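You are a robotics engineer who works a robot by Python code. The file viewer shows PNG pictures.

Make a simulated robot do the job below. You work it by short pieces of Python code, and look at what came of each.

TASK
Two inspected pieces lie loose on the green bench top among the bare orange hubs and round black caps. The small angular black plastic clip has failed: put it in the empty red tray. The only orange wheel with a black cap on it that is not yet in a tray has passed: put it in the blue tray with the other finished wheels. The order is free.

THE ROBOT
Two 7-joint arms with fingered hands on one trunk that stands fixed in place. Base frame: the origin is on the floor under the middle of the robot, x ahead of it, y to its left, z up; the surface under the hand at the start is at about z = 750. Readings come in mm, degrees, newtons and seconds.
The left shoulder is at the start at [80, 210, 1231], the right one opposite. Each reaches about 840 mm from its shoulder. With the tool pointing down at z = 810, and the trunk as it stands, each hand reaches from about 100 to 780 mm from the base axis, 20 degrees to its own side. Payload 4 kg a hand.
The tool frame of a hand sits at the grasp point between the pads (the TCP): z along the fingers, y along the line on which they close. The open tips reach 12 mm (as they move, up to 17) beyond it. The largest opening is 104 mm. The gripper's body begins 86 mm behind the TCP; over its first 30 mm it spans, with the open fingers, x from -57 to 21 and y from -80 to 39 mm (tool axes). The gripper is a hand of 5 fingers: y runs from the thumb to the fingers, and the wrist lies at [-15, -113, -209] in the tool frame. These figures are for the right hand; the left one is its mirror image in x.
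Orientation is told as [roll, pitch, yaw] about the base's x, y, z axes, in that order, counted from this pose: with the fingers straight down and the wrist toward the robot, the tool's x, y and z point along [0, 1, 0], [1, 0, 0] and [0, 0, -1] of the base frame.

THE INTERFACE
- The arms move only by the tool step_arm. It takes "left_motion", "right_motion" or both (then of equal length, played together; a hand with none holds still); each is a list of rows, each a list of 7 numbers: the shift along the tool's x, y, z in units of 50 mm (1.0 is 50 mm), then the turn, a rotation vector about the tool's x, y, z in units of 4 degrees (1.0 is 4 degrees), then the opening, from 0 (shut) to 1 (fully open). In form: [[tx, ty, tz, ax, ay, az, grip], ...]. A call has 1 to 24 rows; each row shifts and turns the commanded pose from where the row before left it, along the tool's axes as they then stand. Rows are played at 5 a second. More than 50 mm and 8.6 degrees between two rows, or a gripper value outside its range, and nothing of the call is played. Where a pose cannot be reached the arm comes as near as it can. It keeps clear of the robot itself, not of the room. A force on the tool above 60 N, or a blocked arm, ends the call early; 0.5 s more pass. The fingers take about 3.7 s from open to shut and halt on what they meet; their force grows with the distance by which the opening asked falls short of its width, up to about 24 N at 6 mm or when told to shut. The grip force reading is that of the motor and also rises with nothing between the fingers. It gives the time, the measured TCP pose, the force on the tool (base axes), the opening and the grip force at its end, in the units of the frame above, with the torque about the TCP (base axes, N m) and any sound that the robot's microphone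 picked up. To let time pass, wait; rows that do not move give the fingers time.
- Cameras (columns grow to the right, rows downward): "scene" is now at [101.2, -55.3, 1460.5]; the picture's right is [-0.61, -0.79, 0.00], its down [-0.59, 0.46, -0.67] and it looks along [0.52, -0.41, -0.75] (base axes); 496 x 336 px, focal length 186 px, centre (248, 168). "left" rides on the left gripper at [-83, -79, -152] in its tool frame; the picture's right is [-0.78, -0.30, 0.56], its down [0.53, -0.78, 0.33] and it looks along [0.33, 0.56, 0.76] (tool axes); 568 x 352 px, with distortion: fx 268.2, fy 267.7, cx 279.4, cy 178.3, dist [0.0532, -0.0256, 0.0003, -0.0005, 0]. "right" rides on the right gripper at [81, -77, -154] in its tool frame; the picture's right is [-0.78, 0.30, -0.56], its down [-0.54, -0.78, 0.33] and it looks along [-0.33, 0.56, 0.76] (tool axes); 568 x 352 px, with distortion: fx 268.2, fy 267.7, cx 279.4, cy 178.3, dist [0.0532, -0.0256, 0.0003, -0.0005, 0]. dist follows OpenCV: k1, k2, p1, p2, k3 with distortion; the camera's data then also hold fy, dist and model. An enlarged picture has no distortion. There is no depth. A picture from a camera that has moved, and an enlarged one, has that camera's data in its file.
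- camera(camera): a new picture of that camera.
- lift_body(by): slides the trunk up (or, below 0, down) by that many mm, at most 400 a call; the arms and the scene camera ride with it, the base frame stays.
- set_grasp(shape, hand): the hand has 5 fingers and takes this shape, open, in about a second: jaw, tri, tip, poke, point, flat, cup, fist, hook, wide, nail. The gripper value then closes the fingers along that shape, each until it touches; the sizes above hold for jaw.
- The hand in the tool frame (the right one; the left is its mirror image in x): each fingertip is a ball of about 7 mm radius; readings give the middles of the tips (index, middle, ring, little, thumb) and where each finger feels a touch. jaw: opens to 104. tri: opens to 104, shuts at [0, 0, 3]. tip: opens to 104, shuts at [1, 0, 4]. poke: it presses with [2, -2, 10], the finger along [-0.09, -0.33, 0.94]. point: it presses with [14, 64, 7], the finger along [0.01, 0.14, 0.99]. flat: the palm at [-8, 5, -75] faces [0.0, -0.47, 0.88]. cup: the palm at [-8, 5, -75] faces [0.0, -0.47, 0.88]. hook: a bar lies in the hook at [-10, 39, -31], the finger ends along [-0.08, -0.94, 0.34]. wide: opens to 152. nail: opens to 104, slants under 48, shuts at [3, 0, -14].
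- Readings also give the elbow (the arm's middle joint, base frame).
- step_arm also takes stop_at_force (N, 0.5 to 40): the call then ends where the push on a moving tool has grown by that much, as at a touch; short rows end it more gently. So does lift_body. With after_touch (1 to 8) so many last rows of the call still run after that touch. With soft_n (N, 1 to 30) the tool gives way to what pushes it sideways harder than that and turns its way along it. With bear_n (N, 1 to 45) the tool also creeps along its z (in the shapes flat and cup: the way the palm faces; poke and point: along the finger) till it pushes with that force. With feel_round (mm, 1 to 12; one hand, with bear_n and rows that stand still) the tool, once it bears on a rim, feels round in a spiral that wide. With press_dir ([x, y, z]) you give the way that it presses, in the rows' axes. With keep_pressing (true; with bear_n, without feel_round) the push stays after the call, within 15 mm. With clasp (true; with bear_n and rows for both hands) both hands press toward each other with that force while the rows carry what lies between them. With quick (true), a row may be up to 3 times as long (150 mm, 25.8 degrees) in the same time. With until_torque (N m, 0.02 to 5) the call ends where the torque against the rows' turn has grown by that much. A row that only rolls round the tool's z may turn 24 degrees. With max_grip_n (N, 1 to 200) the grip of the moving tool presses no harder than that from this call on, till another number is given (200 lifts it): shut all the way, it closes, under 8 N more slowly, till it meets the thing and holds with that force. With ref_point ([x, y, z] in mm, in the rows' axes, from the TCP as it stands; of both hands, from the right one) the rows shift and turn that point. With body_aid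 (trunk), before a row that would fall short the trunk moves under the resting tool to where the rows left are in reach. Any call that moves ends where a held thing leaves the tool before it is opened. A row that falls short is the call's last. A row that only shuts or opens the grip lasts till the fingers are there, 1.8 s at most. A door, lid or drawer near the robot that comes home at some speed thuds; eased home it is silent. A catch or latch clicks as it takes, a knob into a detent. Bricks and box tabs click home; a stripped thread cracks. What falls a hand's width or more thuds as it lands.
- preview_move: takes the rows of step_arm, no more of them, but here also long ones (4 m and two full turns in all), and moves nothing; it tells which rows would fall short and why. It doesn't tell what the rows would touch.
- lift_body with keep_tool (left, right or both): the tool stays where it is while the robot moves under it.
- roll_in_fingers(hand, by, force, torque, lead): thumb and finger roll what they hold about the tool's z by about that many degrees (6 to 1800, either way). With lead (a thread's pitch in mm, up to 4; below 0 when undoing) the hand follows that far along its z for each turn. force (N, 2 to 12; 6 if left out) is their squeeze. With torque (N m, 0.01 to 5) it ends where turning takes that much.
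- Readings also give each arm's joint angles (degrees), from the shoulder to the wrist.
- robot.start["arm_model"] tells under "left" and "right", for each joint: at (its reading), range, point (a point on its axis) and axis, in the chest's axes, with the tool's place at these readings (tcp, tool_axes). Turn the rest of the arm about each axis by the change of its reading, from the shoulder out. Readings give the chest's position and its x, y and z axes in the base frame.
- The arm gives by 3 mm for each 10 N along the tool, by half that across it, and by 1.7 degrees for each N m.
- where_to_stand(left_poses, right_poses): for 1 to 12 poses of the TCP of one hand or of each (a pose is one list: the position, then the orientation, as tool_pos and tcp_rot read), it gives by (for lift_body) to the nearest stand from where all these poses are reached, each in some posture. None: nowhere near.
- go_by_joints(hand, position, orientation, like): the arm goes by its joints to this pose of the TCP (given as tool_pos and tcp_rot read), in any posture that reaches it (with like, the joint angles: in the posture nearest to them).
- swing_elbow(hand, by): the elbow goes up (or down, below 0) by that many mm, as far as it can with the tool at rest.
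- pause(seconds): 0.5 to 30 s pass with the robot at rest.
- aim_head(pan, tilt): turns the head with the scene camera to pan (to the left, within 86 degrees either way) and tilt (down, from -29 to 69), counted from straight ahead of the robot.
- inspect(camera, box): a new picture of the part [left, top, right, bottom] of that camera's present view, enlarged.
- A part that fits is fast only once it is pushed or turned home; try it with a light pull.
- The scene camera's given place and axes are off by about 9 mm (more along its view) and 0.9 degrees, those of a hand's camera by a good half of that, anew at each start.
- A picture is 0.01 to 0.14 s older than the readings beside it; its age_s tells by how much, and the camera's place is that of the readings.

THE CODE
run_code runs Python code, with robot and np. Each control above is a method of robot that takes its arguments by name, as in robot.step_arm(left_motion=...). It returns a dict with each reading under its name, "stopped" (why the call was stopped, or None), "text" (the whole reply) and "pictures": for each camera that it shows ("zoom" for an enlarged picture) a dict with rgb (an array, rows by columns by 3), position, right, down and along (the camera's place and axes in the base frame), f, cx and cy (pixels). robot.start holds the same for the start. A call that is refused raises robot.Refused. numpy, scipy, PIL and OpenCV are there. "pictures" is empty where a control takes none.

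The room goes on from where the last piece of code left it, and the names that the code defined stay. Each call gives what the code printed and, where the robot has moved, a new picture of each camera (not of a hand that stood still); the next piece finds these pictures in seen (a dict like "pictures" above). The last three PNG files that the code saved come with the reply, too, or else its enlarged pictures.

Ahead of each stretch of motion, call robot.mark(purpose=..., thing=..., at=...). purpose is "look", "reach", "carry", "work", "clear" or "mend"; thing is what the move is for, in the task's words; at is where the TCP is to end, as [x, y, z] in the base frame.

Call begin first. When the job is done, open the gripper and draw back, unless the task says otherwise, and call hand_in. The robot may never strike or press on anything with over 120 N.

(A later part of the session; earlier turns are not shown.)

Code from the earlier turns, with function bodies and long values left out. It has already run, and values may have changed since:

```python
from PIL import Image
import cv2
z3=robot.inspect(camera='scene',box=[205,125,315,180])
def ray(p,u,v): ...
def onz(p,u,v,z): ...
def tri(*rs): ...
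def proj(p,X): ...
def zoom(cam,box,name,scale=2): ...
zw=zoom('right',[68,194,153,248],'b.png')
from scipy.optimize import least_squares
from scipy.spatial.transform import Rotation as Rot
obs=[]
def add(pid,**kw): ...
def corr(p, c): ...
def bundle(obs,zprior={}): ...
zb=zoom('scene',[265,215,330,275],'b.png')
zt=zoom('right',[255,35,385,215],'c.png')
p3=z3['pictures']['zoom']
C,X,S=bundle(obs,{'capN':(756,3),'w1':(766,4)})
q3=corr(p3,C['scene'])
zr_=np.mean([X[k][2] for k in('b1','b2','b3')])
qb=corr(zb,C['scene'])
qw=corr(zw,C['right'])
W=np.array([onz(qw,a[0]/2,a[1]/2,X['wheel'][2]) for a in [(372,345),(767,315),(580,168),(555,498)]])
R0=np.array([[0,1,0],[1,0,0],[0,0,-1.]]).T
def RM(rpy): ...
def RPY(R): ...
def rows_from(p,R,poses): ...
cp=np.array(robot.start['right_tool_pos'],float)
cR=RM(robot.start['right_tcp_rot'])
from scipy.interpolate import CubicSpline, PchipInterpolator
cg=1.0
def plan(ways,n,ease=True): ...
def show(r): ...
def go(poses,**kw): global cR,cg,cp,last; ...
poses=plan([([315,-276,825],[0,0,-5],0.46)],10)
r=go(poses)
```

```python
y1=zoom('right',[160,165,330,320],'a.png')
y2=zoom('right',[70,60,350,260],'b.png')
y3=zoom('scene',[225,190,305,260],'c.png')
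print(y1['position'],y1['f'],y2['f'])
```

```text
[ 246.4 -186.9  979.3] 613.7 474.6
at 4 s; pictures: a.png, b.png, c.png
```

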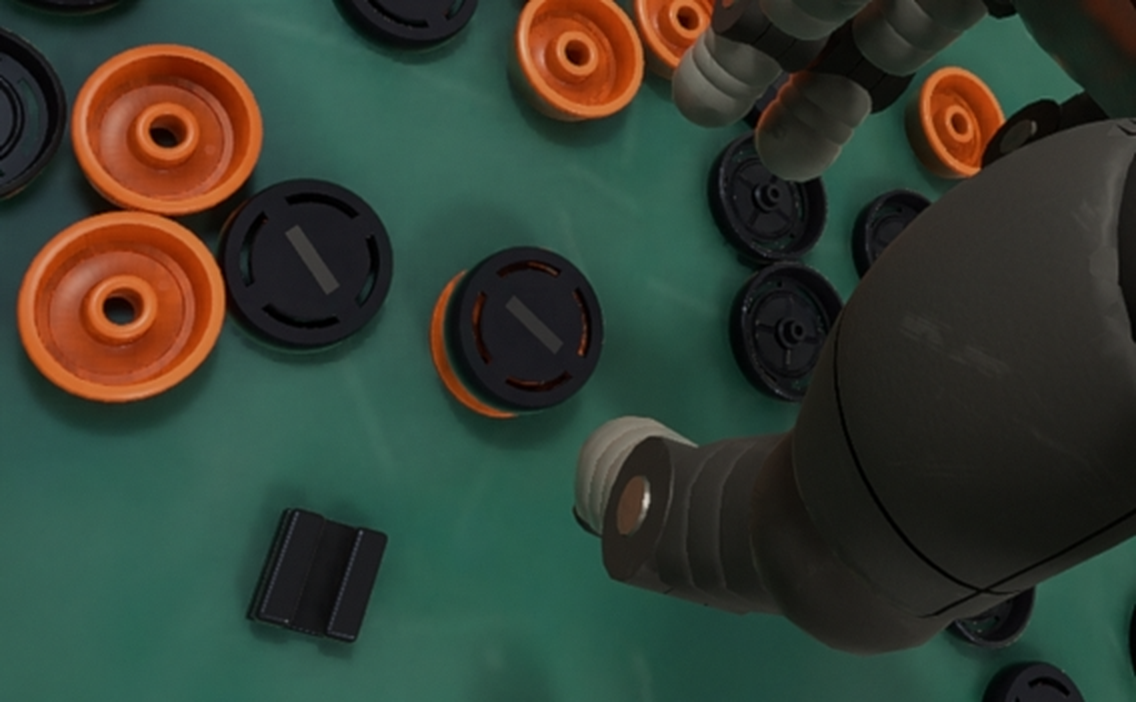

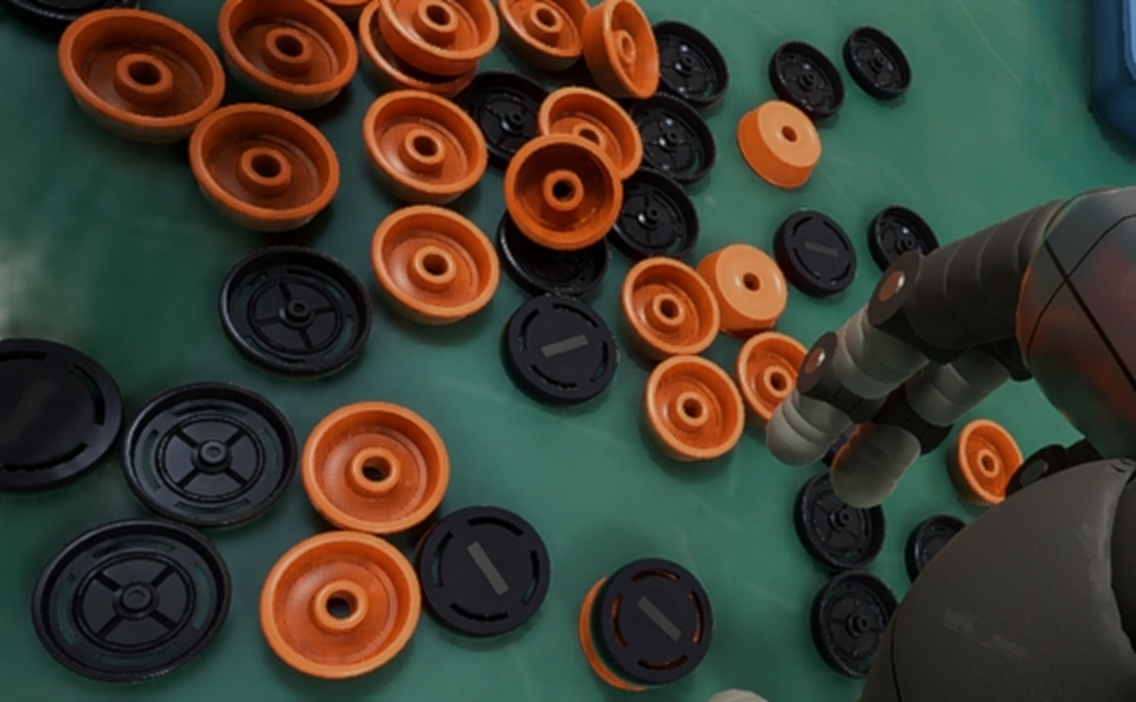

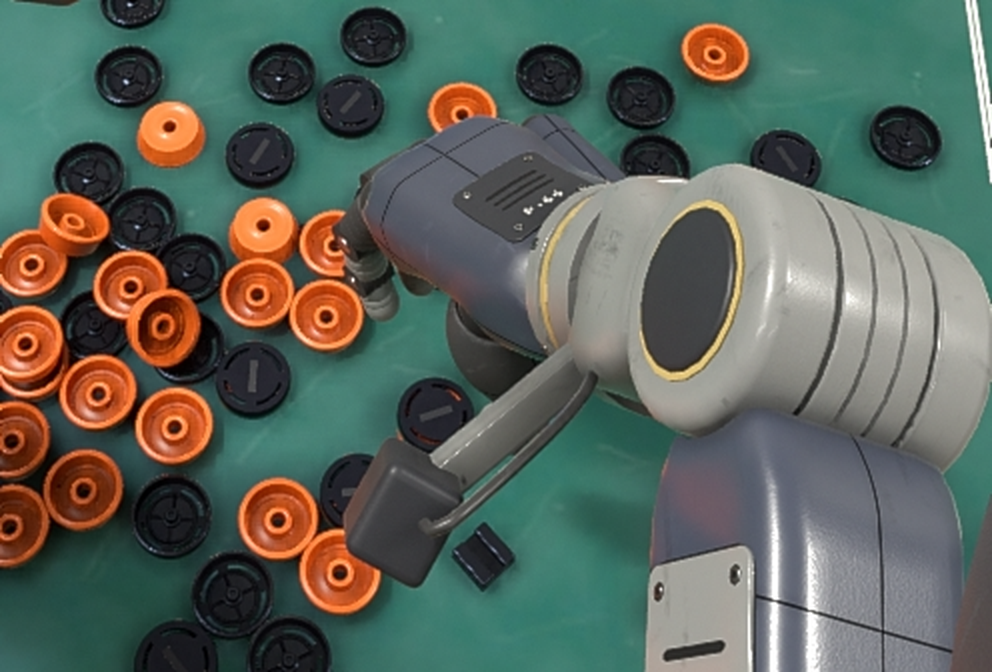

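```python
for k,(u,v) in {'wheel':(535,324),'capN':(312,259),'hB':(168,130),'hC':(122,308),'h12':(961,123),
   'clip0':(289,509),'clip1':(386,534),'clip2':(355,641),'clip3':(254,617)}.items(): obs.append((k,'right',y1,u/2,v/2))
for k,(u,v) in {'hA':(435,263),'c2':(565,346),'c4':(297,308),'c5':(212,453),'h6':(266,164),'h7':(424,146),'h8':(670,307),'h9':(144,73),'h13':(788,133)}.items(): obs.append((k,'right',y2,u/2,v/2))
C,X,S=bundle(obs,{'w1':(766,6)})
print({k:np.round(v,2).tolist() for k,v in C.items()})
for k in X: print(k,X[k],S[k])
def tips(r):
    R=RM(r['right_tcp_rot']); return [np.array(r['right_tool_pos'])+R@np.array(t) for t in r['right_fingertips']]
def overlay(p,r,name,extra=[]):
    im=cv2.resize(p['rgb'],None,fx=2,fy=2,interpolation=cv2.INTER_CUBIC)
    im=(255*(im/255.)**0.7).astype(np.uint8)
    for q,col in((p,(255,0,0)),(corr(p,C['right']),(0,255,255))):
        for t in tips(r):
            uv=proj(q,t)*2; d=(t-q['position'])@q['along']
            cv2.circle(im,(int(uv[0]),int(uv[1])),int(2*7*q['f']/d),col,1)
    for e in extra:
        uv=proj(corr(p,C['right']),e)*2; cv2.circle(im,(int(uv[0]),int(uv[1])),2,(255,255,0),-1)
    Image.fromarray(im).save(name)
overlay(y1,last,'a.png')
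```

```text
cost 41.54010314425413 n 169
{'scene': [-0.41, -12.84, 25.66, -0.3, -0.09, 0.24], 'right': [1.81, 6.43, 6.22, 0.43, -0.47, 0.64], 'left': [-9.98, 2.18, 5.52, -0.2, -0.65, 0.09]}
b1 [ 828.6 -384.9  784.5] [6.  2.9 4.1]
b2 [ 846.6 -523.7  780.9] [7.3 4.  4.8]
b3 [ 631.1 -401.8  783.3] [4.5 2.7 4.2]
c2 [ 378.3 -227.3  755.7] [2.4 2.1 2.6]
c4 [ 353.3 -170.1  755.9] [2.3 2.1 2.7]
c5 [ 315.5 -171.6  754.8] [2.4 2.1 2.7]
capN [ 315.8 -232.1  755.7] [2.4 2.2 2.7]
clip0 [ 276.8 -245.9  751.7] [2.4 2.2 2.7]
clip1 [ 277.7 -262.5  753.6] [2.4 2.2 2.6]
clip2 [ 260.7 -263.6  753.8] [2.5 2.2 2.6]
clip3 [ 259.9 -246.7  753.3] [2.4 2.2 2.7]
h12 [ 417.  -372.4  756.2] [2.5 2.2 2.6]
h13 [ 492.1 -265.1  759.1] [2.5 2.2 2.7]
h6 [ 381.  -148.7  758.7] [2.3 2.1 2.7]
h7 [ 409.6 -174.   758.4] [2.3 2.1 2.7]
h8 [ 404.7 -249.2  757.8] [2.4 2.1 2.6]
h9 [ 386.9 -119.   758.7] [2.3 2.1 2.8]
hA [ 379.5 -190.2  758.6] [2.3 2.1 2.6]
hB [ 326.1 -200.8  756.9] [2.4 2.1 2.6]
hC [ 296.2 -207.5  756.4] [2.4 2.2 2.7]
w1 [ 773.4 -416.7  765.2] [5.4 2.9 3.8]
w5 [ 751.6 -463.1  762.3] [6.1 3.4 4.8]
w6 [ 712.6 -459.9  760.8] [5.8 3.3 4.9]
wheel [ 318.5 -273.   763.3] [2.4 2.2 2.6]
at 4 s; pictures: a.png
```

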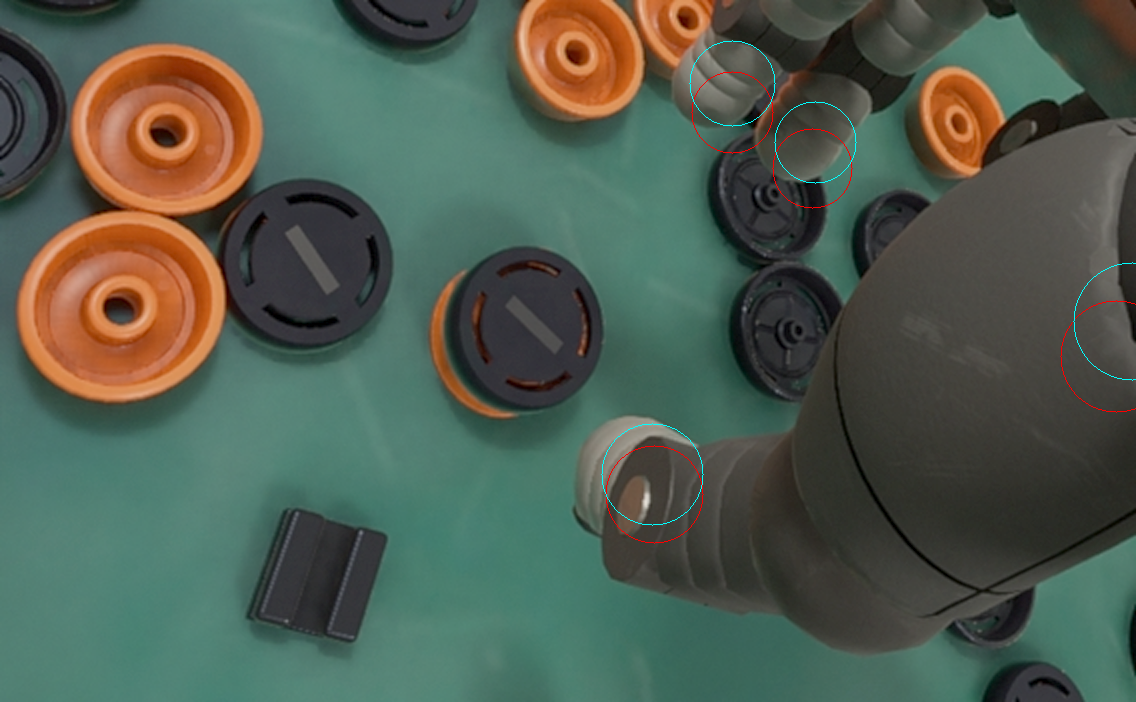

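```python
y4=zoom('right',[245,145,335,215],'a.png')
y5=zoom('right',[220,235,310,305],'b.png')
overlay(y4,last,'a.png'); overlay(y5,last,'b.png')
r1=last
```

```text
at 4 s; pictures: a.png, b.png
```

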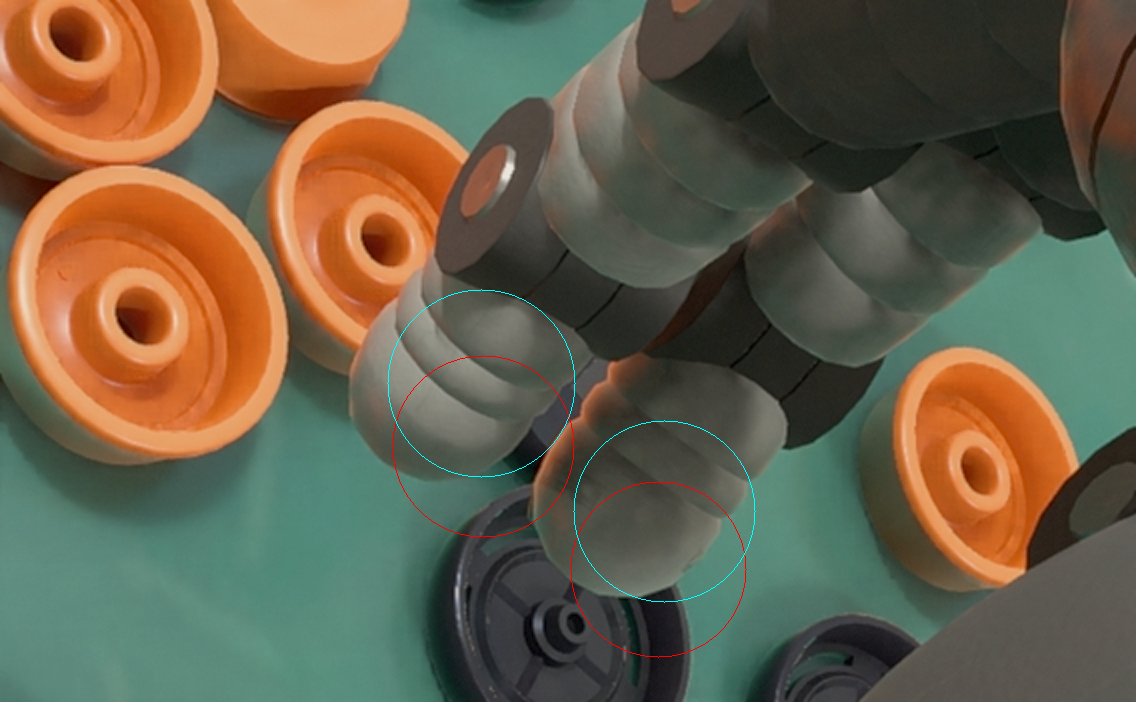

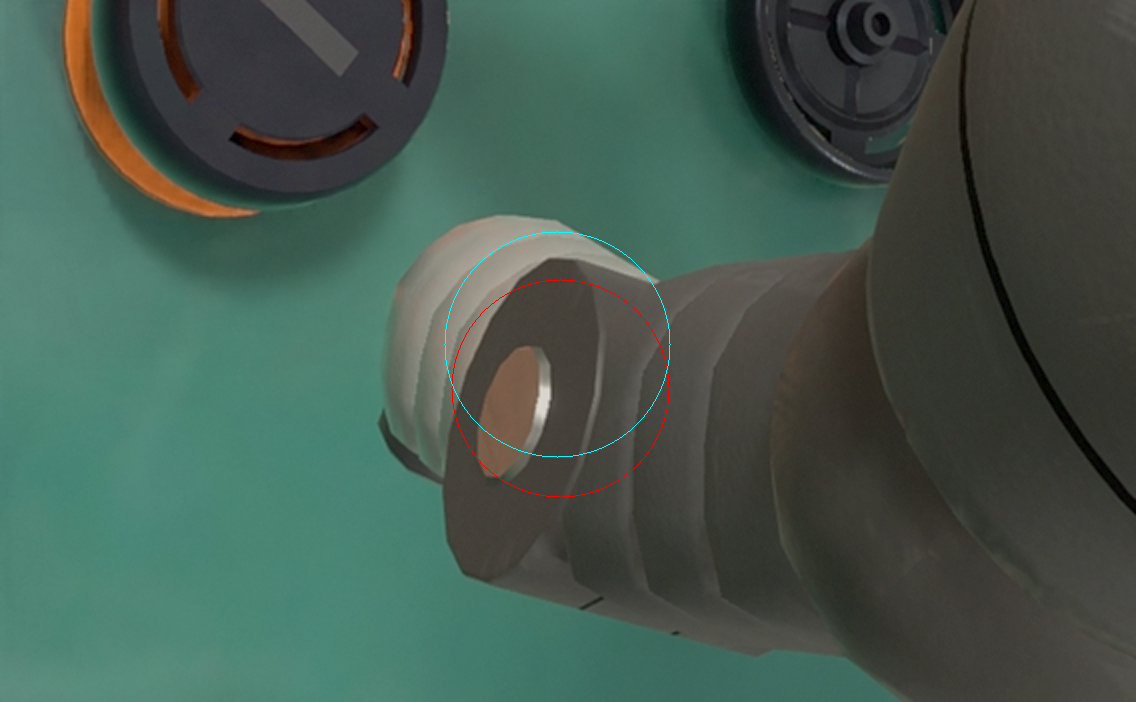

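```python
T=tips(r1)
known=[(T[0],y4,444/2,386/2),(T[1],y4,627/2,505/2),(T[4],y5,509/2,343/2)]
def bundle(obs,zprior={},verbose=False):
    ids=sorted({o[0] for o in obs}); cams=['scene','right','left']
    X0=np.array([onz([o for o in obs if o[0]==i][0][2],*[o for o in obs if o[0]==i][0][3:],758) for i in ids])
    key=lambda p:tuple(np.round(p['position']/3))
    views=sorted({key(o[2]) for o in obs if o[1]=='right'}); nv=len(views)
    sig={'scene':[9,9,18,.9,.9,.9],'right':[5,5,8,.5,.5,.5],'left':[5,5,8,.5,.5,.5]}
    def res(x):
        C={c:x[6*i:6*i+6] for i,c in enumerate(cams)}; V=dict(zip(views,x[18:18+6*nv].reshape(-1,6))); X=dict(zip(ids,x[18+6*nv:].reshape(-1,3)))
        r=[C[c]/np.array(sig[c]) for c in cams]+[V[v]/np.array([.5,.5,.5,.1,.1,.1]) for v in views]
        cache={}
        for pid,c,p,u,v in obs:
            if id(p) not in cache: cache[id(p)]=corr(p,C[c]+(V[key(p)] if c=='right' else 0))
            r.append((proj(cache[id(p)],X[pid])-[u,v])/max(0.7,p['f']*0.001)/(2 if pid.startswith(('clip','b')) else 1))
        for P,p,u,v in known: r.append((proj(corr(p,C['right']),P)-[u,v])/(p['f']*0.003))
        for k,(z,s) in zprior.items(): r.append([(X[k][2]-z)/s])
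        return np.concatenate(r)
    s=least_squares(res,np.r_[np.zeros(18+6*nv),X0.ravel()])
    cov=np.linalg.inv(s.jac.T@s.jac); sd=np.sqrt(np.diag(cov))
    C={c:s.x[6*i:6*i+6] for i,c in enumerate(cams)}; X=dict(zip(ids,s.x[18+6*nv:].reshape(-1,3)))
    S=dict(zip(ids,sd[18+6*nv:].reshape(-1,3)))
    print('cost',s.cost,'n',len(s.fun)-len(s.x),np.round(s.x[18:18+6*nv],2).tolist())
    return C,X,S
C,X,S=bundle(obs,{'w1':(766,8)})
print({k:np.round(v,2).tolist() for k,v in C.items()})
for k in X: print(k,X[k],S[k])
overlay(y1,last,'a.png',[X['wheel']+[15*np.cos(a),15*np.sin(a),dz] for a in np.arange(0,6.28,.3) for dz in (0,-13)])
```

```text
cost 18.09445250652125 n 85 [-0.22, -0.14, -0.32, 0.01, -0.06, 0.08, 0.2, 0.21, 0.35, -0.0, 0.05, -0.07]
{'scene': [0.36, -16.49, 27.73, -0.4, 0.02, 0.14], 'right': [3.5, 5.92, 6.54, 0.23, -0.15, 0.37], 'left': [-8.3, 0.19, 4.22, -0.2, -0.56, -0.01]}
b1 [ 826.6 -387.7  786.5] [9.  3.6 6.3]
b2 [ 842.6 -525.1  784.8] [11.   5.7  7.5]
b3 [ 630.1 -404.5  785.6] [6.8 3.2 6.7]
c2 [ 378.5 -230.8  757. ] [1.4 1.2 2.4]
c4 [ 353.6 -173.7  756.9] [1.3 1.2 2.5]
c5 [ 315.8 -175.2  756.1] [1.3 1.2 2.6]
capN [ 316.1 -235.5  757.4] [1.2 1.2 2.4]
clip0 [ 277.2 -249.3  753.8] [1.2 1.3 2.8]
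clip1 [ 278.  -265.9  755.8] [1.2 1.3 2.8]
clip2 [ 261.2 -266.9  756.1] [1.2 1.3 2.7]
clip3 [ 260.3 -250.   755.4] [1.2 1.3 2.8]
h12 [ 416.9 -375.3  758.9] [1.7 1.4 2.4]
h13 [ 492.1 -268.4  760.3] [1.9 1.4 2.6]
h6 [ 381.2 -152.3  759.3] [1.4 1.2 2.5]
h7 [ 409.8 -177.5  759. ] [1.5 1.2 2.5]
h8 [ 404.9 -252.6  759.2] [1.4 1.2 2.3]
h9 [ 387.1 -122.7  758.9] [1.5 1.3 2.7]
hA [ 379.7 -193.8  759.6] [1.4 1.2 2.4]
hB [ 326.4 -204.3  758.3] [1.2 1.2 2.4]
hC [ 296.5 -211.   758.1] [1.2 1.2 2.5]
w1 [ 772.  -419.6  767.2] [6.1 3.  4.7]
w5 [ 749.4 -465.5  765.2] [6.8 3.6 5.5]
w6 [ 710.8 -462.4  763.6] [6.4 3.4 5.5]
wheel [ 318.8 -276.3  765.3] [1.2 1.2 2.3]
at 4 s; pictures: a.png
```

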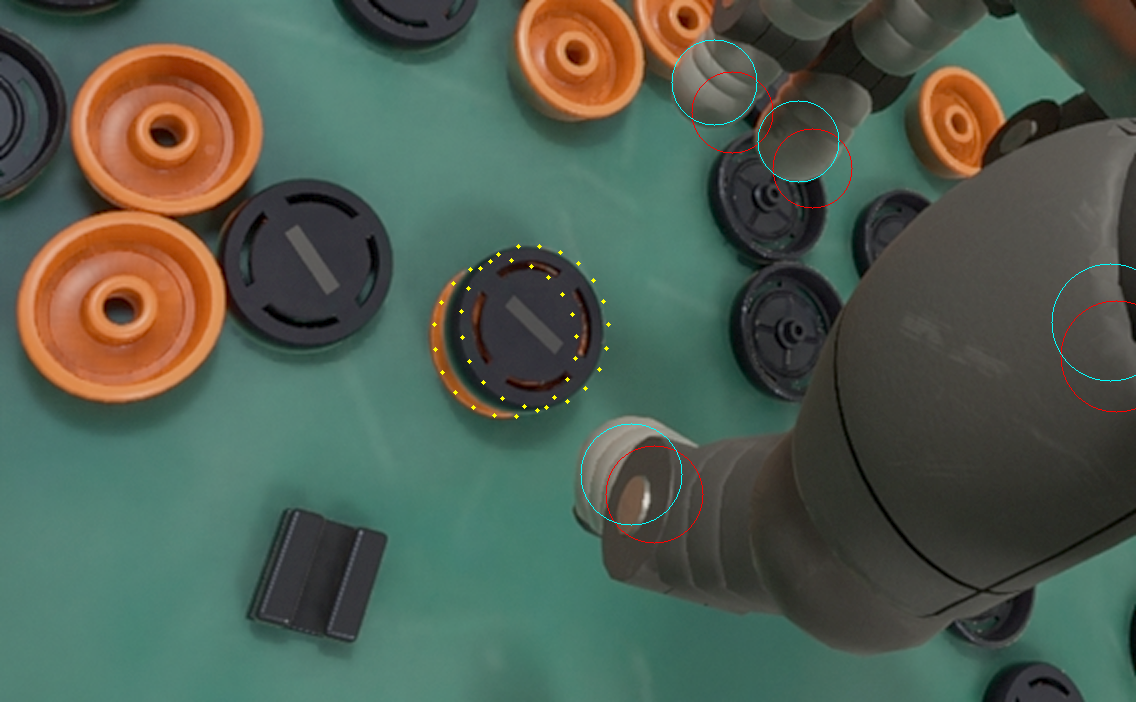

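```python
def sync(r=None):
    global cp,cR
    r=r or last; cp=np.array(r['right_tool_pos'],float); cR=RM(r['right_tcp_rot'])
sync()
robot.mark(purpose='reach',thing='orange wheel with a black cap',at=[318.3,-276,763])
poses=plan([([318,-276.2,795],[0,0,-5],0.41),([318.3,-276,763],[0,0,-5],0.41)],10)
r=go(poses,stop_at_force=4)
y6=zoom('right',[190,140,370,300],'a.png'); overlay(y6,last,'a.png',[X['wheel']])
```

```text
clock: 7.3
right_tool_pos: [317.3, -273.5, 763.2]
right_tcp_rot: [0.0, -0.2, -4.9]
right_ft_force: [-0.4, -0.7, 0.2]
right_ft_torque: [0.01, -0.01, 0.02]
right_grip_width: 41.6
right_grip_force: 0.1
right_shape: tri
right_fingertips: [[8.7, 29.3, 3.5], [-8.9, 29.3, 4.8], [-24.5, -6.8, -54.2], [-36.1, -8.3, -61.0], [0.0, -28.6, 3.2]]
right_joint angles: [65.5, -32.2, -19.5, 114.3, 18.7, -58.0, -52.6]
right_elbow: [1.2, -51.5, 984.7]
right joints allow a turn about the tool's z of: [40.0, -100.0]
trunk travel left (down, up): [-606.0, 234.0]
chest position: [2.1, -1.0, 1230.5]
head pan, tilt: [-38.0, 48.2]
at 7 s; pictures: scene, right, a.png
```

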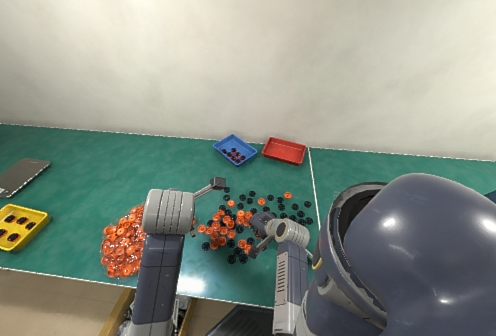

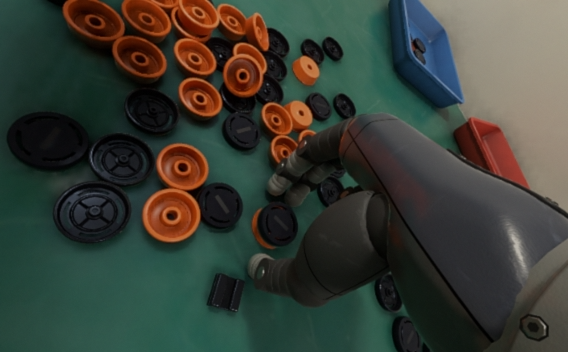

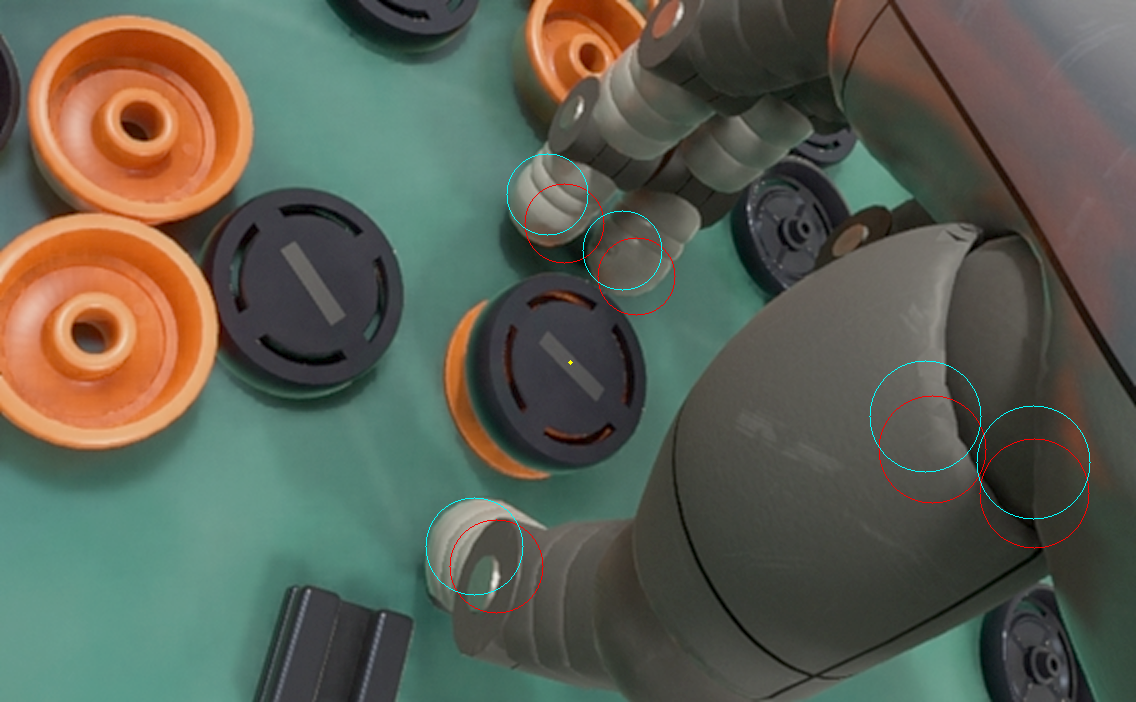

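```python
y7=zoom('right',[180,255,275,325],'b.png'); r2=last
sync()
robot.mark(purpose='reach',thing='orange wheel with a black cap',at=[318,-276,762.6])
tg=np.array([317.8,-275.8,762.6])
r=go([(tg,cR,0.37),(tg,cR,0.0),(tg,cR,0.0)],max_grip_n=8)
y8=zoom('right',[190,140,370,300],'a.png')
```

```text
clock: 9.2
right_tool_pos: [317.0, -276.2, 763.5]
right_tcp_rot: [0.0, -0.2, -5.0]
right_ft_force: [0.8, -0.6, -0.2]
right_mean force: [-0.21, 0.07, -0.19]
right_ft_torque: [-0.02, 0.01, -0.01]
right_grip_width: 25.2
right_grip_force: 7.6
right_shape: tri
right_fingertips: [[9.3, 17.2, 4.2], [-8.9, 17.7, 3.1], [-25.6, -6.2, -61.9], [-36.8, -7.2, -67.3], [-0.7, -22.1, 2.6]]
right_touch: [[5.4, 12.8, 4.1], [-5.7, 12.7, 3.6], -, -, [-0.2, -16.1, 3.6]]
right_joint angles: [65.6, -31.7, -19.2, 114.1, 18.9, -58.2, -52.7]
right_elbow: [2.5, -52.7, 984.5]
right joints allow a turn about the tool's z of: [40.0, -100.0]
trunk travel left (down, up): [-606.0, 234.0]
chest position: [2.1, -1.0, 1230.5]
head pan, tilt: [-38.0, 48.2]
at 9 s; pictures: scene, right, b.png, a.png
```

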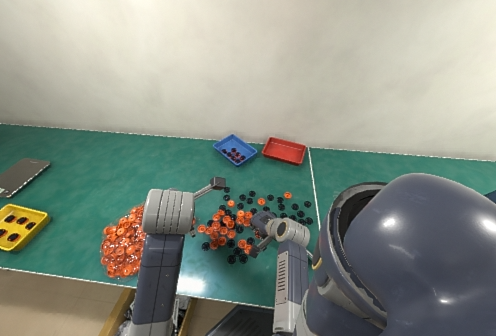

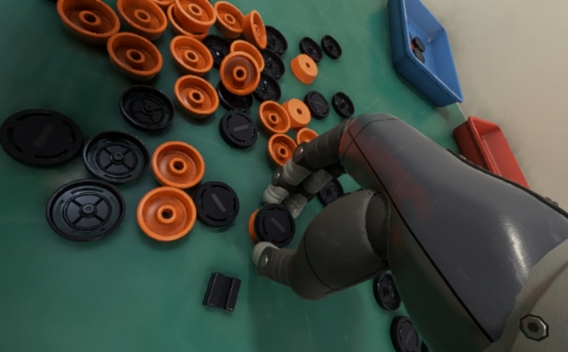

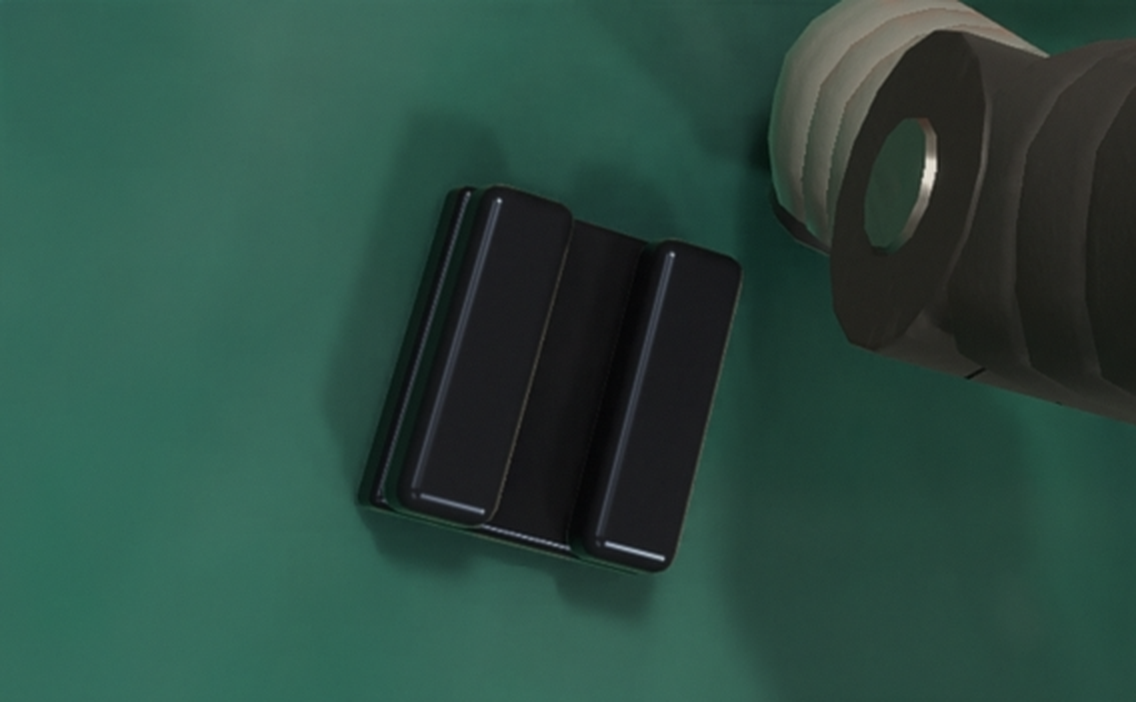

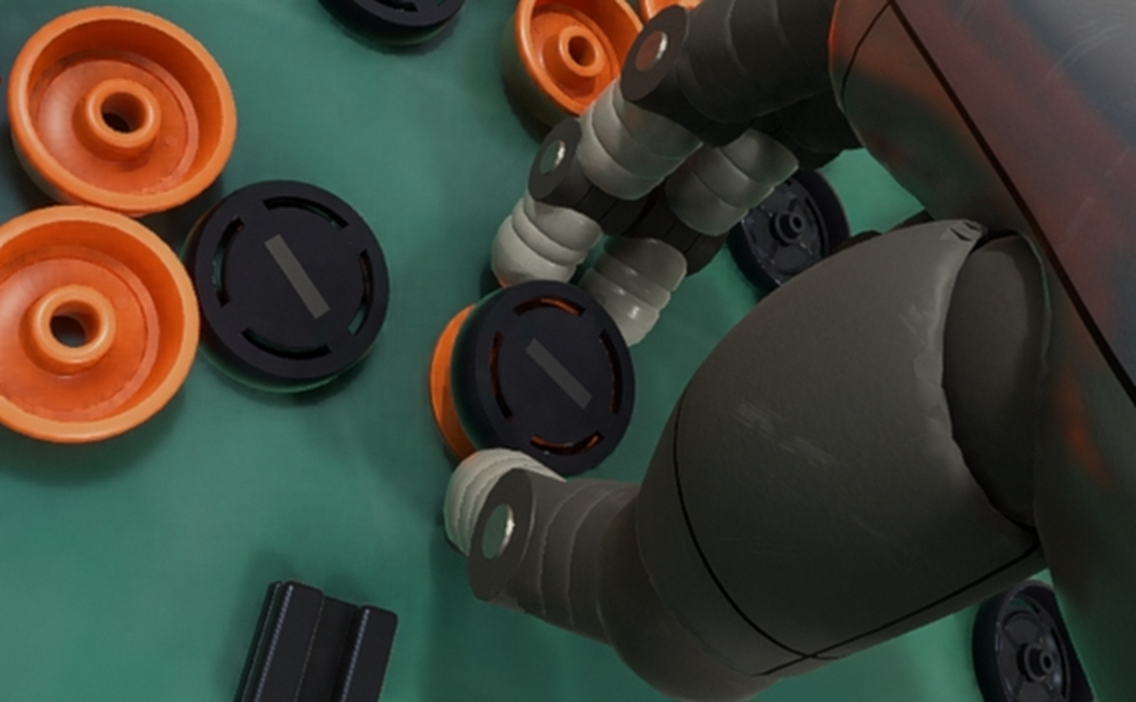

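```python
t1=zoom('scene',[207,128,267,172],'a.png')
t2=zoom('right',[370,0,540,200],'b.png')
qs=corr(t1,C['scene'])
im=cv2.resize(t1['rgb'],None,fx=2,fy=2,interpolation=cv2.INTER_CUBIC)
for x in range(660,840,20):
    for y in (-480,-500,-520):
        uv=proj(qs,[x,y,752])*2; cv2.circle(im,(int(uv[0]),int(uv[1])),3 if (x,y)==(720,-500) else 1,(255,255,0),-1)
Image.fromarray(im).save('a.png')
sync()
for pose in ([720,-502,768,0,-12,-25],[720,-502,768,0,-15,-15],[720,-502,768,0,-15,-25],[705,-505,768,0,-12,-15],[705,-505,768,0,-10,-20],[720,-502,768,0,-20,-10],[740,-502,768,0,-20,-15]):
    poses=plan([([322,-278,815],[0,0,-5],0),([500,-380,860],[0,pose[4]/2,-12],0),([pose[0]-8,pose[1]+3,825],pose[3:],0),(pose[:3],pose[3:],0)],24)
    print(pose,robot.preview_move(right_motion=rows_from(cp,cR,poses))['text'])
```

```text
[720, -502, 768, 0, -12, -25] right hand would fall short: row 22, 23, 24 (row 22: joint 4 at its end (1 is at the shoulder); short by 7.0 mm and 0.0 degrees; the last pose is in reach with the trunk moved by -50.0 mm; with body_aid the robot looks for a place from which the rows are in reach)
right fingertips at the last pose, as now bent (base frame): [[741.0, -502.0, 766.0], [733.0, -518.0, 766.0], [692.0, -517.0, 825.0], [687.0, -526.0, 830.0], [702.0, -493.0, 758.0]]
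[720, -502, 768, 0, -15, -15] right hand would fall short: row 22, 23, 24 (row 22: joint 4 at its end (1 is at the shoulder); short by 8.0 mm and 0.0 degrees; the last pose is in reach with the trunk moved by -50.0 mm; with body_aid the robot looks for a place from which the rows are in reach)
right fingertips at the last pose, as now bent (base frame): [[741.0, -498.0, 767.0], [736.0, -516.0, 767.0], [692.0, -520.0, 824.0], [688.0, -531.0, 829.0], [701.0, -497.0, 757.0]]
[720, -502, 768, 0, -15, -25] right hand would fall short: row 23, 24 (row 23: joint 4 at its end (1 is at the shoulder); short by 14.0 mm and 0.0 degrees; the last pose is in reach with the trunk moved by -50.0 mm; with body_aid the robot looks for a place from which the rows are in reach)
right fingertips at the last pose, as now bent (base frame): [[741.0, -502.0, 767.0], [733.0, -518.0, 767.0], [689.0, -515.0, 824.0], [684.0, -525.0, 829.0], [702.0, -493.0, 757.0]]
[705, -505, 768, 0, -12, -15] right hand would fall short: row 23, 24 (row 23: joint 4 at its end (1 is at the shoulder); short by 13.0 mm and 0.0 degrees; the last pose is in reach with the trunk moved by -50.0 mm; with body_aid the robot looks for a place from which the rows are in reach)
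right fingertips at the last pose, as now bent (base frame): [[725.0, -501.0, 765.0], [721.0, -518.0, 766.0], [680.0, -524.0, 825.0], [676.0, -534.0, 830.0], [685.0, -499.0, 758.0]]
[705, -505, 768, 0, -10, -20] right hand would fall short: row 23, 24 (row 23: joint 4 at its end (1 is at the shoulder); short by 13.0 mm and 0.0 degrees; the last pose is in reach with the trunk moved by -50.0 mm; with body_aid the robot looks for a place from which the rows are in reach)
right fingertips at the last pose, as now bent (base frame): [[726.0, -503.0, 765.0], [719.0, -520.0, 765.0], [680.0, -523.0, 826.0], [676.0, -533.0, 831.0], [685.0, -498.0, 759.0]]
[720, -502, 768, 0, -20, -10] right hand would fall short: row 22, 23, 24 (row 22: joint 4 at its end (1 is at the shoulder); short by 7.0 mm and 0.0 degrees; the last pose is in reach with the trunk moved by -50.0 mm; with body_aid the robot looks for a place from which the rows are in reach)
right fingertips at the last pose, as now bent (base frame): [[740.0, -496.0, 768.0], [737.0, -514.0, 768.0], [689.0, -522.0, 822.0], [685.0, -532.0, 826.0], [701.0, -499.0, 755.0]]
[740, -502, 768, 0, -20, -15] right hand would fall short: row 21, 22, 23, 24 (row 21: joint 4 at its end (1 is at the shoulder); short by 5.0 mm and 0.0 degrees; the last pose is in reach with the trunk moved by -100.0 mm; with body_aid the robot looks for a place from which the rows are in reach)
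right fingertips at the last pose, as now bent (base frame): [[760.0, -498.0, 768.0], [756.0, -516.0, 768.0], [707.0, -519.0, 822.0], [703.0, -529.0, 826.0], [721.0, -497.0, 755.0]]
at 9 s; pictures: scene, b.png, a.png
```

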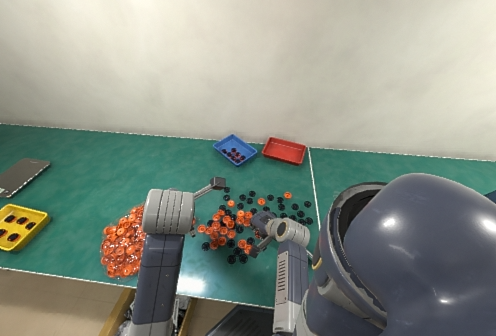

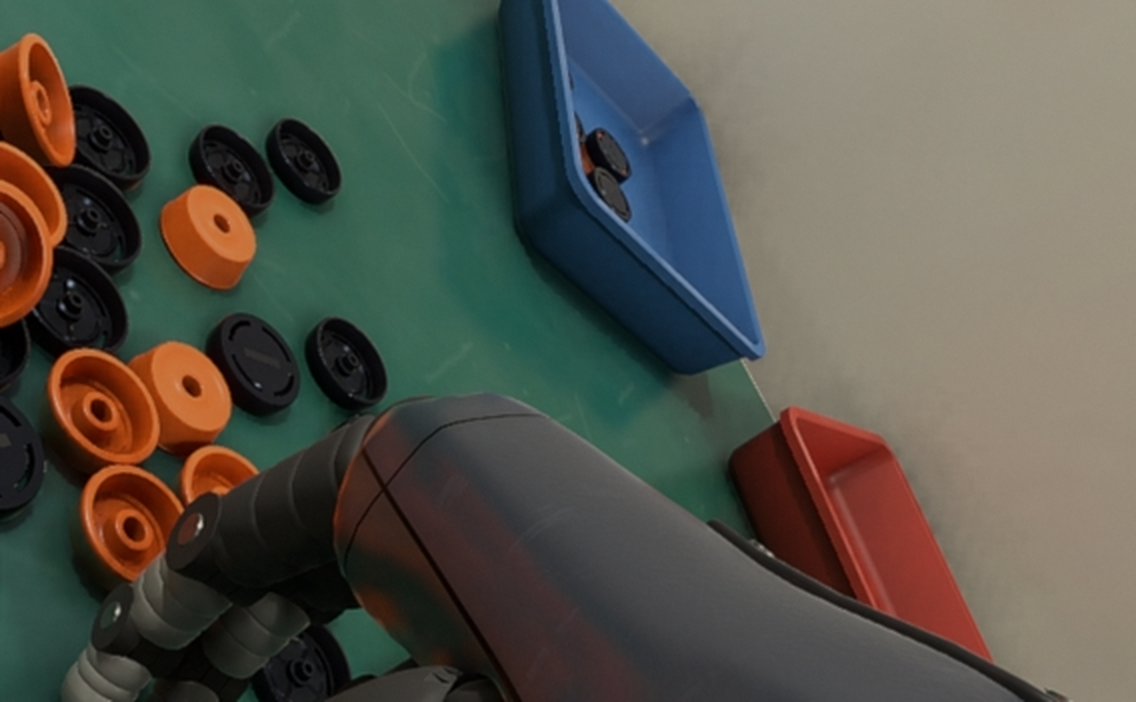

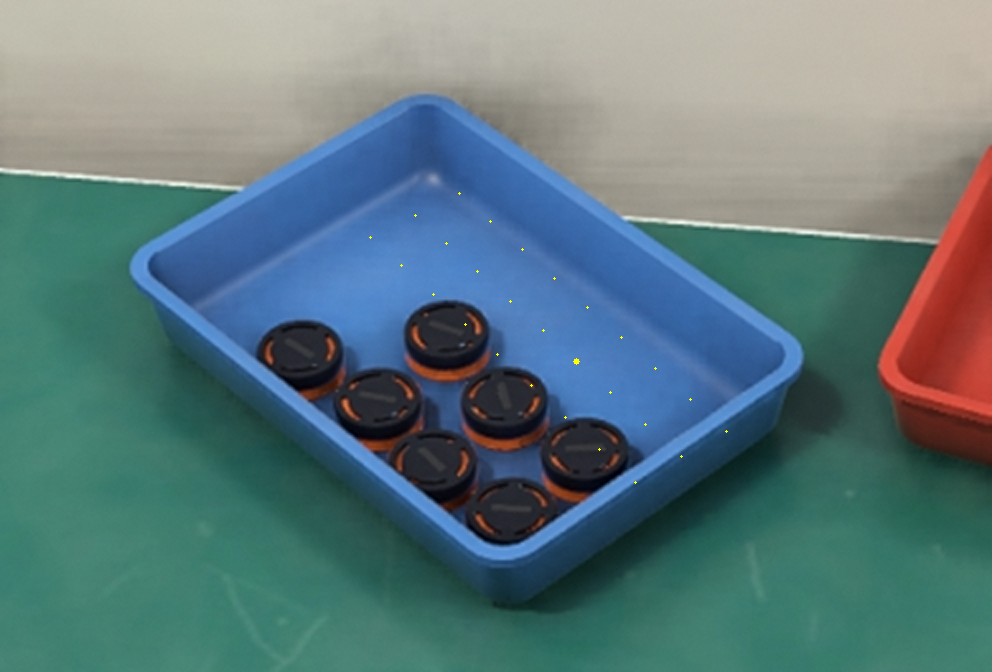

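```python
for pose in ([718,-507,768+80,0,-10,-18],[718,-507,760+80,0,-10,-18],[718,-507,760+80,0,-12,-15],[718,-507,760+100,0,-8,-18],[718,-507,760+70,0,-14,-15]):
    poses=plan([([322,-278,815],[0,0,-5],0),([500,-380,870],[0,pose[4]/2,-12],0),([pose[0]-8,pose[1]+3,880],pose[3:],0),(pose[:3],pose[3:],0)],24)
    print(pose,robot.preview_move(right_motion=rows_from(cp,cR,poses))['text'].split('\n')[0])
for pose in ([269,-258,750+80,0,0,3],[269,-258,820+80,0,0,3],[269,-258,750+80,0,0,-87],[269,-258,820+80,0,0,-87],[269,-258,750,0,0,3],[565,-665,755+80,0,0,-50],[565,-665,755+80,0,-8,-60]):
    poses=plan([(pose[:3],pose[3:],0)],20)
    print(pose,robot.preview_move(right_motion=rows_from(cp,cR,poses))['text'].split('\n')[0])
ps=corr(robot.start['pictures']['scene'],C['scene'])
print([onz(ps,*a,750) for a in [(0,266),(200,297),(370,320),(0,124),(300,146)]])
```

```text
[718, -507, 848, 0, -10, -18] every row is in reach
[718, -507, 840, 0, -10, -18] every row is in reach
[718, -507, 840, 0, -12, -15] every row is in reach
[718, -507, 860, 0, -8, -18] every row is in reach
[718, -507, 830, 0, -14, -15] every row is in reach
[269, -258, 830, 0, 0, 3] every row is in reach
[269, -258, 900, 0, 0, 3] every row is in reach
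[269, -258, 830, 0, 0, -87] every row is in reach
[269, -258, 900, 0, 0, -87] every row is in reach
[269, -258, 750, 0, 0, 3] every row is in reach
[565, -665, 835, 0, 0, -50] every row is in reach
[565, -665, 835, 0, -8, -60] every row is in reach
[array([783.3, 492.1, 750. ]), array([281.3,  -5.7, 750. ]), array([ -74. , -369.3,  750. ]), array([1873. ,  554.5,  750. ]), array([ 559.3, -782.6,  750. ])]
at 9 s; pictures: scene
```

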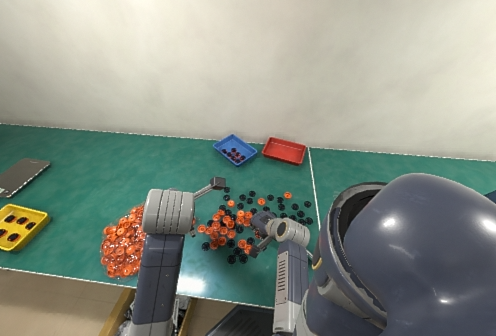

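```python
robot.mark(purpose='carry',thing='orange wheel with a black cap, to the blue tray',at=[718,-507,768])
sync()
poses=plan([([320,-277,812],[0,0,-5],0),([490,-385,872],[0,-5,-12],0),([717,-506,888],[0,-10,-17],0)],20)
r=go(poses)
u1=zoom('right',[130,110,400,330],'a.png')
```

```text
clock: 14.4
right_tool_pos: [717.4, -505.8, 885.2]
right_tcp_rot: [0.1, -9.5, -17.1]
right_ft_force: [-0.2, -0.1, -0.1]
right_ft_torque: [0.02, 0.01, -0.01]
right_grip_width: 25.2
right_grip_force: 8.1
right_shape: tri
right_fingertips: [[9.3, 17.2, 4.2], [-8.2, 18.3, 3.8], [-24.5, -3.9, -64.6], [-37.4, -5.9, -71.2], [-0.5, -21.1, 2.6]]
right_touch: [[7.2, 13.1, 3.4], [-6.0, 14.0, 4.3], -, -, [-0.8, -16.3, 2.5]]
right_joint angles: [34.5, 63.8, -29.8, 23.8, 33.6, -38.4, -9.5]
right_elbow: [288.6, -363.7, 1081.7]
right joints allow a turn about the tool's z of: [50.0, -10.0]
trunk travel left (down, up): [-606.0, 234.0]
chest position: [3.1, -2.3, 1231.3]
head pan, tilt: [-38.0, 48.2]
at 14 s; pictures: scene, right, a.png
```

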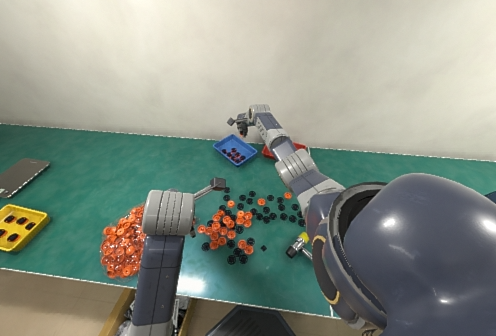

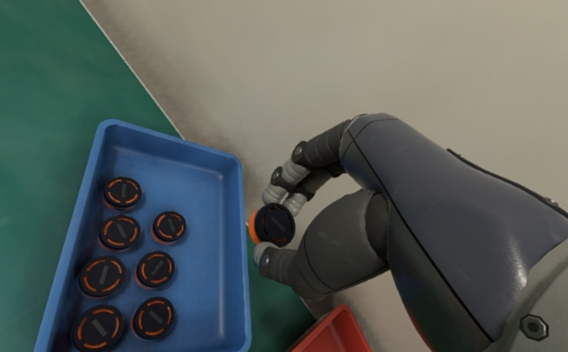

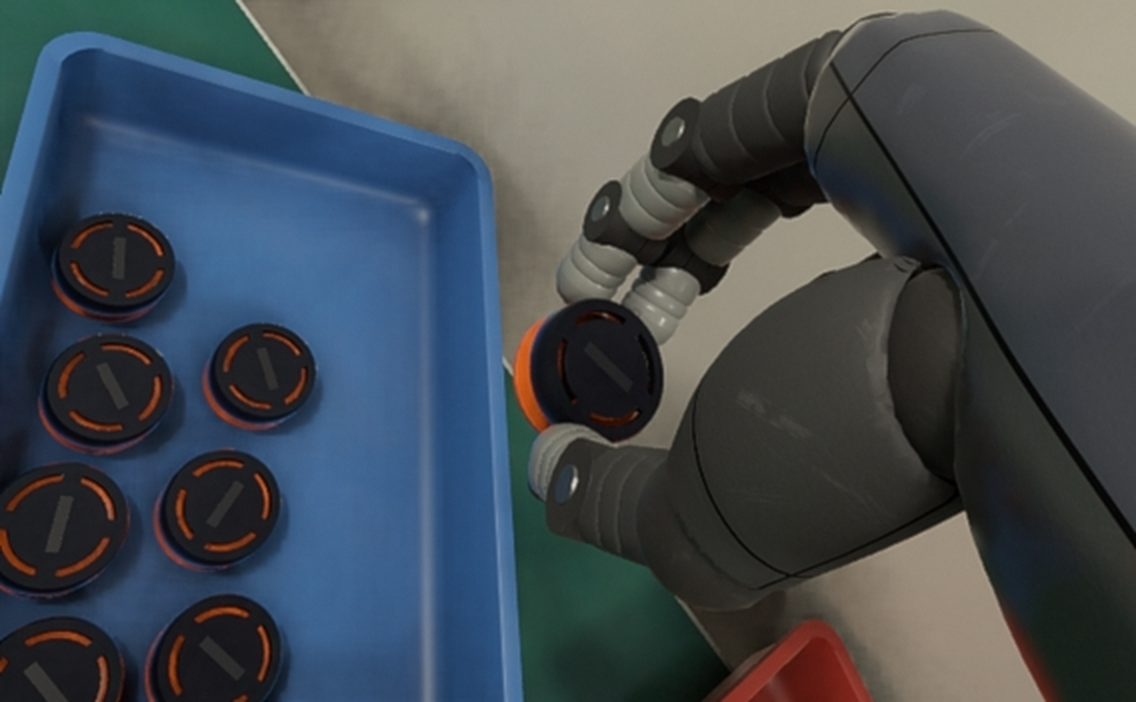

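```python
for k,(u,v) in {'w1':(119,258),'w5':(268,368),'w6':(226,504)}.items(): obs.append((k,'right',u1,u/2,v/2))
for k,(u,v) in {'wheel':(572,367),'capN':(314,283),'hB':(141,120),'hC':(94,329)}.items(): obs.append((k,'right',y6,u/2,v/2))
obs=[o for o in obs if not o[0].startswith('b')]
C,X,S=bundle(obs)
print({k:np.round(v,2).tolist() for k,v in C.items()})
for k in X:
    if k[0] in 'w' or k.startswith(('clip','cap')): print(k,X[k],S[k])
q=corr(u1,C['right'])
print('floor edge',[onz(q,u/2,v/2,752) for u,v in [(424,215),(426,450),(428,690)]])
print('inner rim',[onz(q,u/2,v/2,787) for u,v in [(478,185),(491,450),(503,690)]])
print('w7',onz(q,222/2,658/2,X['w6'][2]))
```

```text
cost 20.22534601324885 n 95 [-0.15, -0.08, -0.58, 0.0, -0.04, 0.11, -0.0, -0.14, 0.16, 0.04, -0.0, -0.03, 0.26, 0.24, 0.42, -0.02, 0.06, -0.07, -0.14, 0.06, 0.01, -0.01, -0.02, 0.0]
{'scene': [1.51, -16.23, 25.96, -0.33, -0.05, 0.17], 'right': [3.18, 5.68, 6.13, 0.18, -0.05, 0.35], 'left': [-8.61, 0.01, 3.9, -0.14, -0.55, 0.04]}
capN [ 315.9 -235.8  757.5] [1.  1.  2.1]
clip0 [ 277.1 -249.4  753.6] [1.  1.1 2.6]
clip1 [ 277.9 -266.   755.7] [1.  1.1 2.6]
clip2 [ 261.  -267.1  756. ] [1.  1.1 2.6]
clip3 [ 260.2 -250.2  755.3] [1.  1.1 2.6]
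w1 [ 776.6 -421.2  764.7] [2.  1.4 3.1]
w5 [ 754.1 -468.4  762.3] [1.8 1.6 3.1]
w6 [ 712.6 -464.1  762.8] [1.4 1.4 2.7]
wheel [ 318.6 -276.5  765.3] [1.  1.1 1.9]
floor edge [array([ 834.4, -519. ,  752. ]), array([ 741.5, -527.6,  752. ]), array([ 669.6, -534.2,  752. ])]
inner rim [array([ 829.8, -523.8,  787. ]), array([ 732.1, -533.2,  787. ]), array([ 666.4, -539.5,  787. ])]
w7 [ 674.8 -470.9  762.8]
at 14 s; pictures: none, as the robot has not moved
```

```python
robot.mark(purpose='carry',thing='orange wheel with a black cap, to the blue tray',at=[717,-502,767])
last=robot.lift_body(by=-80); show(last); print(last['left_tool_pos'])
sync()
poses=plan([([717,-502,792],[0,-8,-13],0),([717,-502,763],[0,-7,-13],0)],12)
pv=robot.preview_move(right_motion=rows_from(cp,cR,poses))['text']; print(pv)
if pv.startswith('every row') and not last['stopped']:
    r=go(poses,stop_at_force=2.5)
u2=zoom('right',[130,110,400,330],'a.png')
```

```text
clock: 16.0
right_tool_pos: [717.8, -504.0, 805.7]
right_tcp_rot: [0.1, -9.6, -17.1]
right_ft_force: [0.1, -0.6, -0.7]
right_ft_torque: [0.0, 0.02, 0.0]
right_grip_width: 25.7
right_grip_force: 8.1
right_shape: tri
right_fingertips: [[9.3, 17.2, 4.2], [-8.2, 18.3, 3.8], [-24.5, -3.9, -64.6], [-37.4, -5.9, -71.2], [0.9, -20.6, 2.3]]
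right_touch: [[7.1, 14.3, 4.5], [-5.9, 14.6, 4.3], -, -, [0.0, -14.9, 2.8]]
right_joint angles: [34.9, 64.1, -31.9, 23.8, 35.1, -38.2, -8.9]
right_elbow: [287.8, -369.7, 1004.8]
trunk travel left (down, up): [-526.0, 314.0]
chest position: [3.3, -2.8, 1150.5]
head pan, tilt: [-38.0, 48.2]
[420.9, -76.1, 899.3]
every row is in reach
right fingertips at the last pose, as now bent (base frame): [[737.0, -499.0, 760.0], [733.0, -515.0, 760.0], [700.0, -525.0, 826.0], [695.0, -536.0, 832.0], [697.0, -498.0, 757.0]]
clock: 19.1
right_tool_pos: [719.1, -503.7, 768.1]
right_tcp_rot: [0.1, -6.9, -12.9]
right_ft_force: [0.2, -0.2, 0.3]
right_ft_torque: [-0.04, 0.0, 0.02]
right_grip_width: 26.4
right_grip_force: 8.3
right_shape: tri
right_fingertips: [[9.3, 17.2, 4.2], [-8.2, 18.3, 3.8], [-24.5, -3.9, -64.6], [-37.4, -5.9, -71.2], [0.9, -20.6, 2.3]]
right_touch: [[7.5, 13.9, 3.7], [-6.5, 14.3, 4.1], -, -, [-0.4, -15.7, 3.5]]
right_joint angles: [29.5, 71.1, -25.1, 1.8, 46.1, -31.5, -29.9]
right_elbow: [315.1, -353.9, 1037.7]
right joints allow a turn about the tool's z of: [0.0, 0.0]
trunk travel left (down, up): [-526.0, 314.0]
chest position: [3.6, -2.7, 1150.5]
head pan, tilt: [-38.0, 48.2]
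stopped in row 12 (right hand): the force on the tool changed by as much as was asked; the commanded pose now lies on the row's line, as far along as the tool got
at 19 s; pictures: scene, right, left, a.png
```

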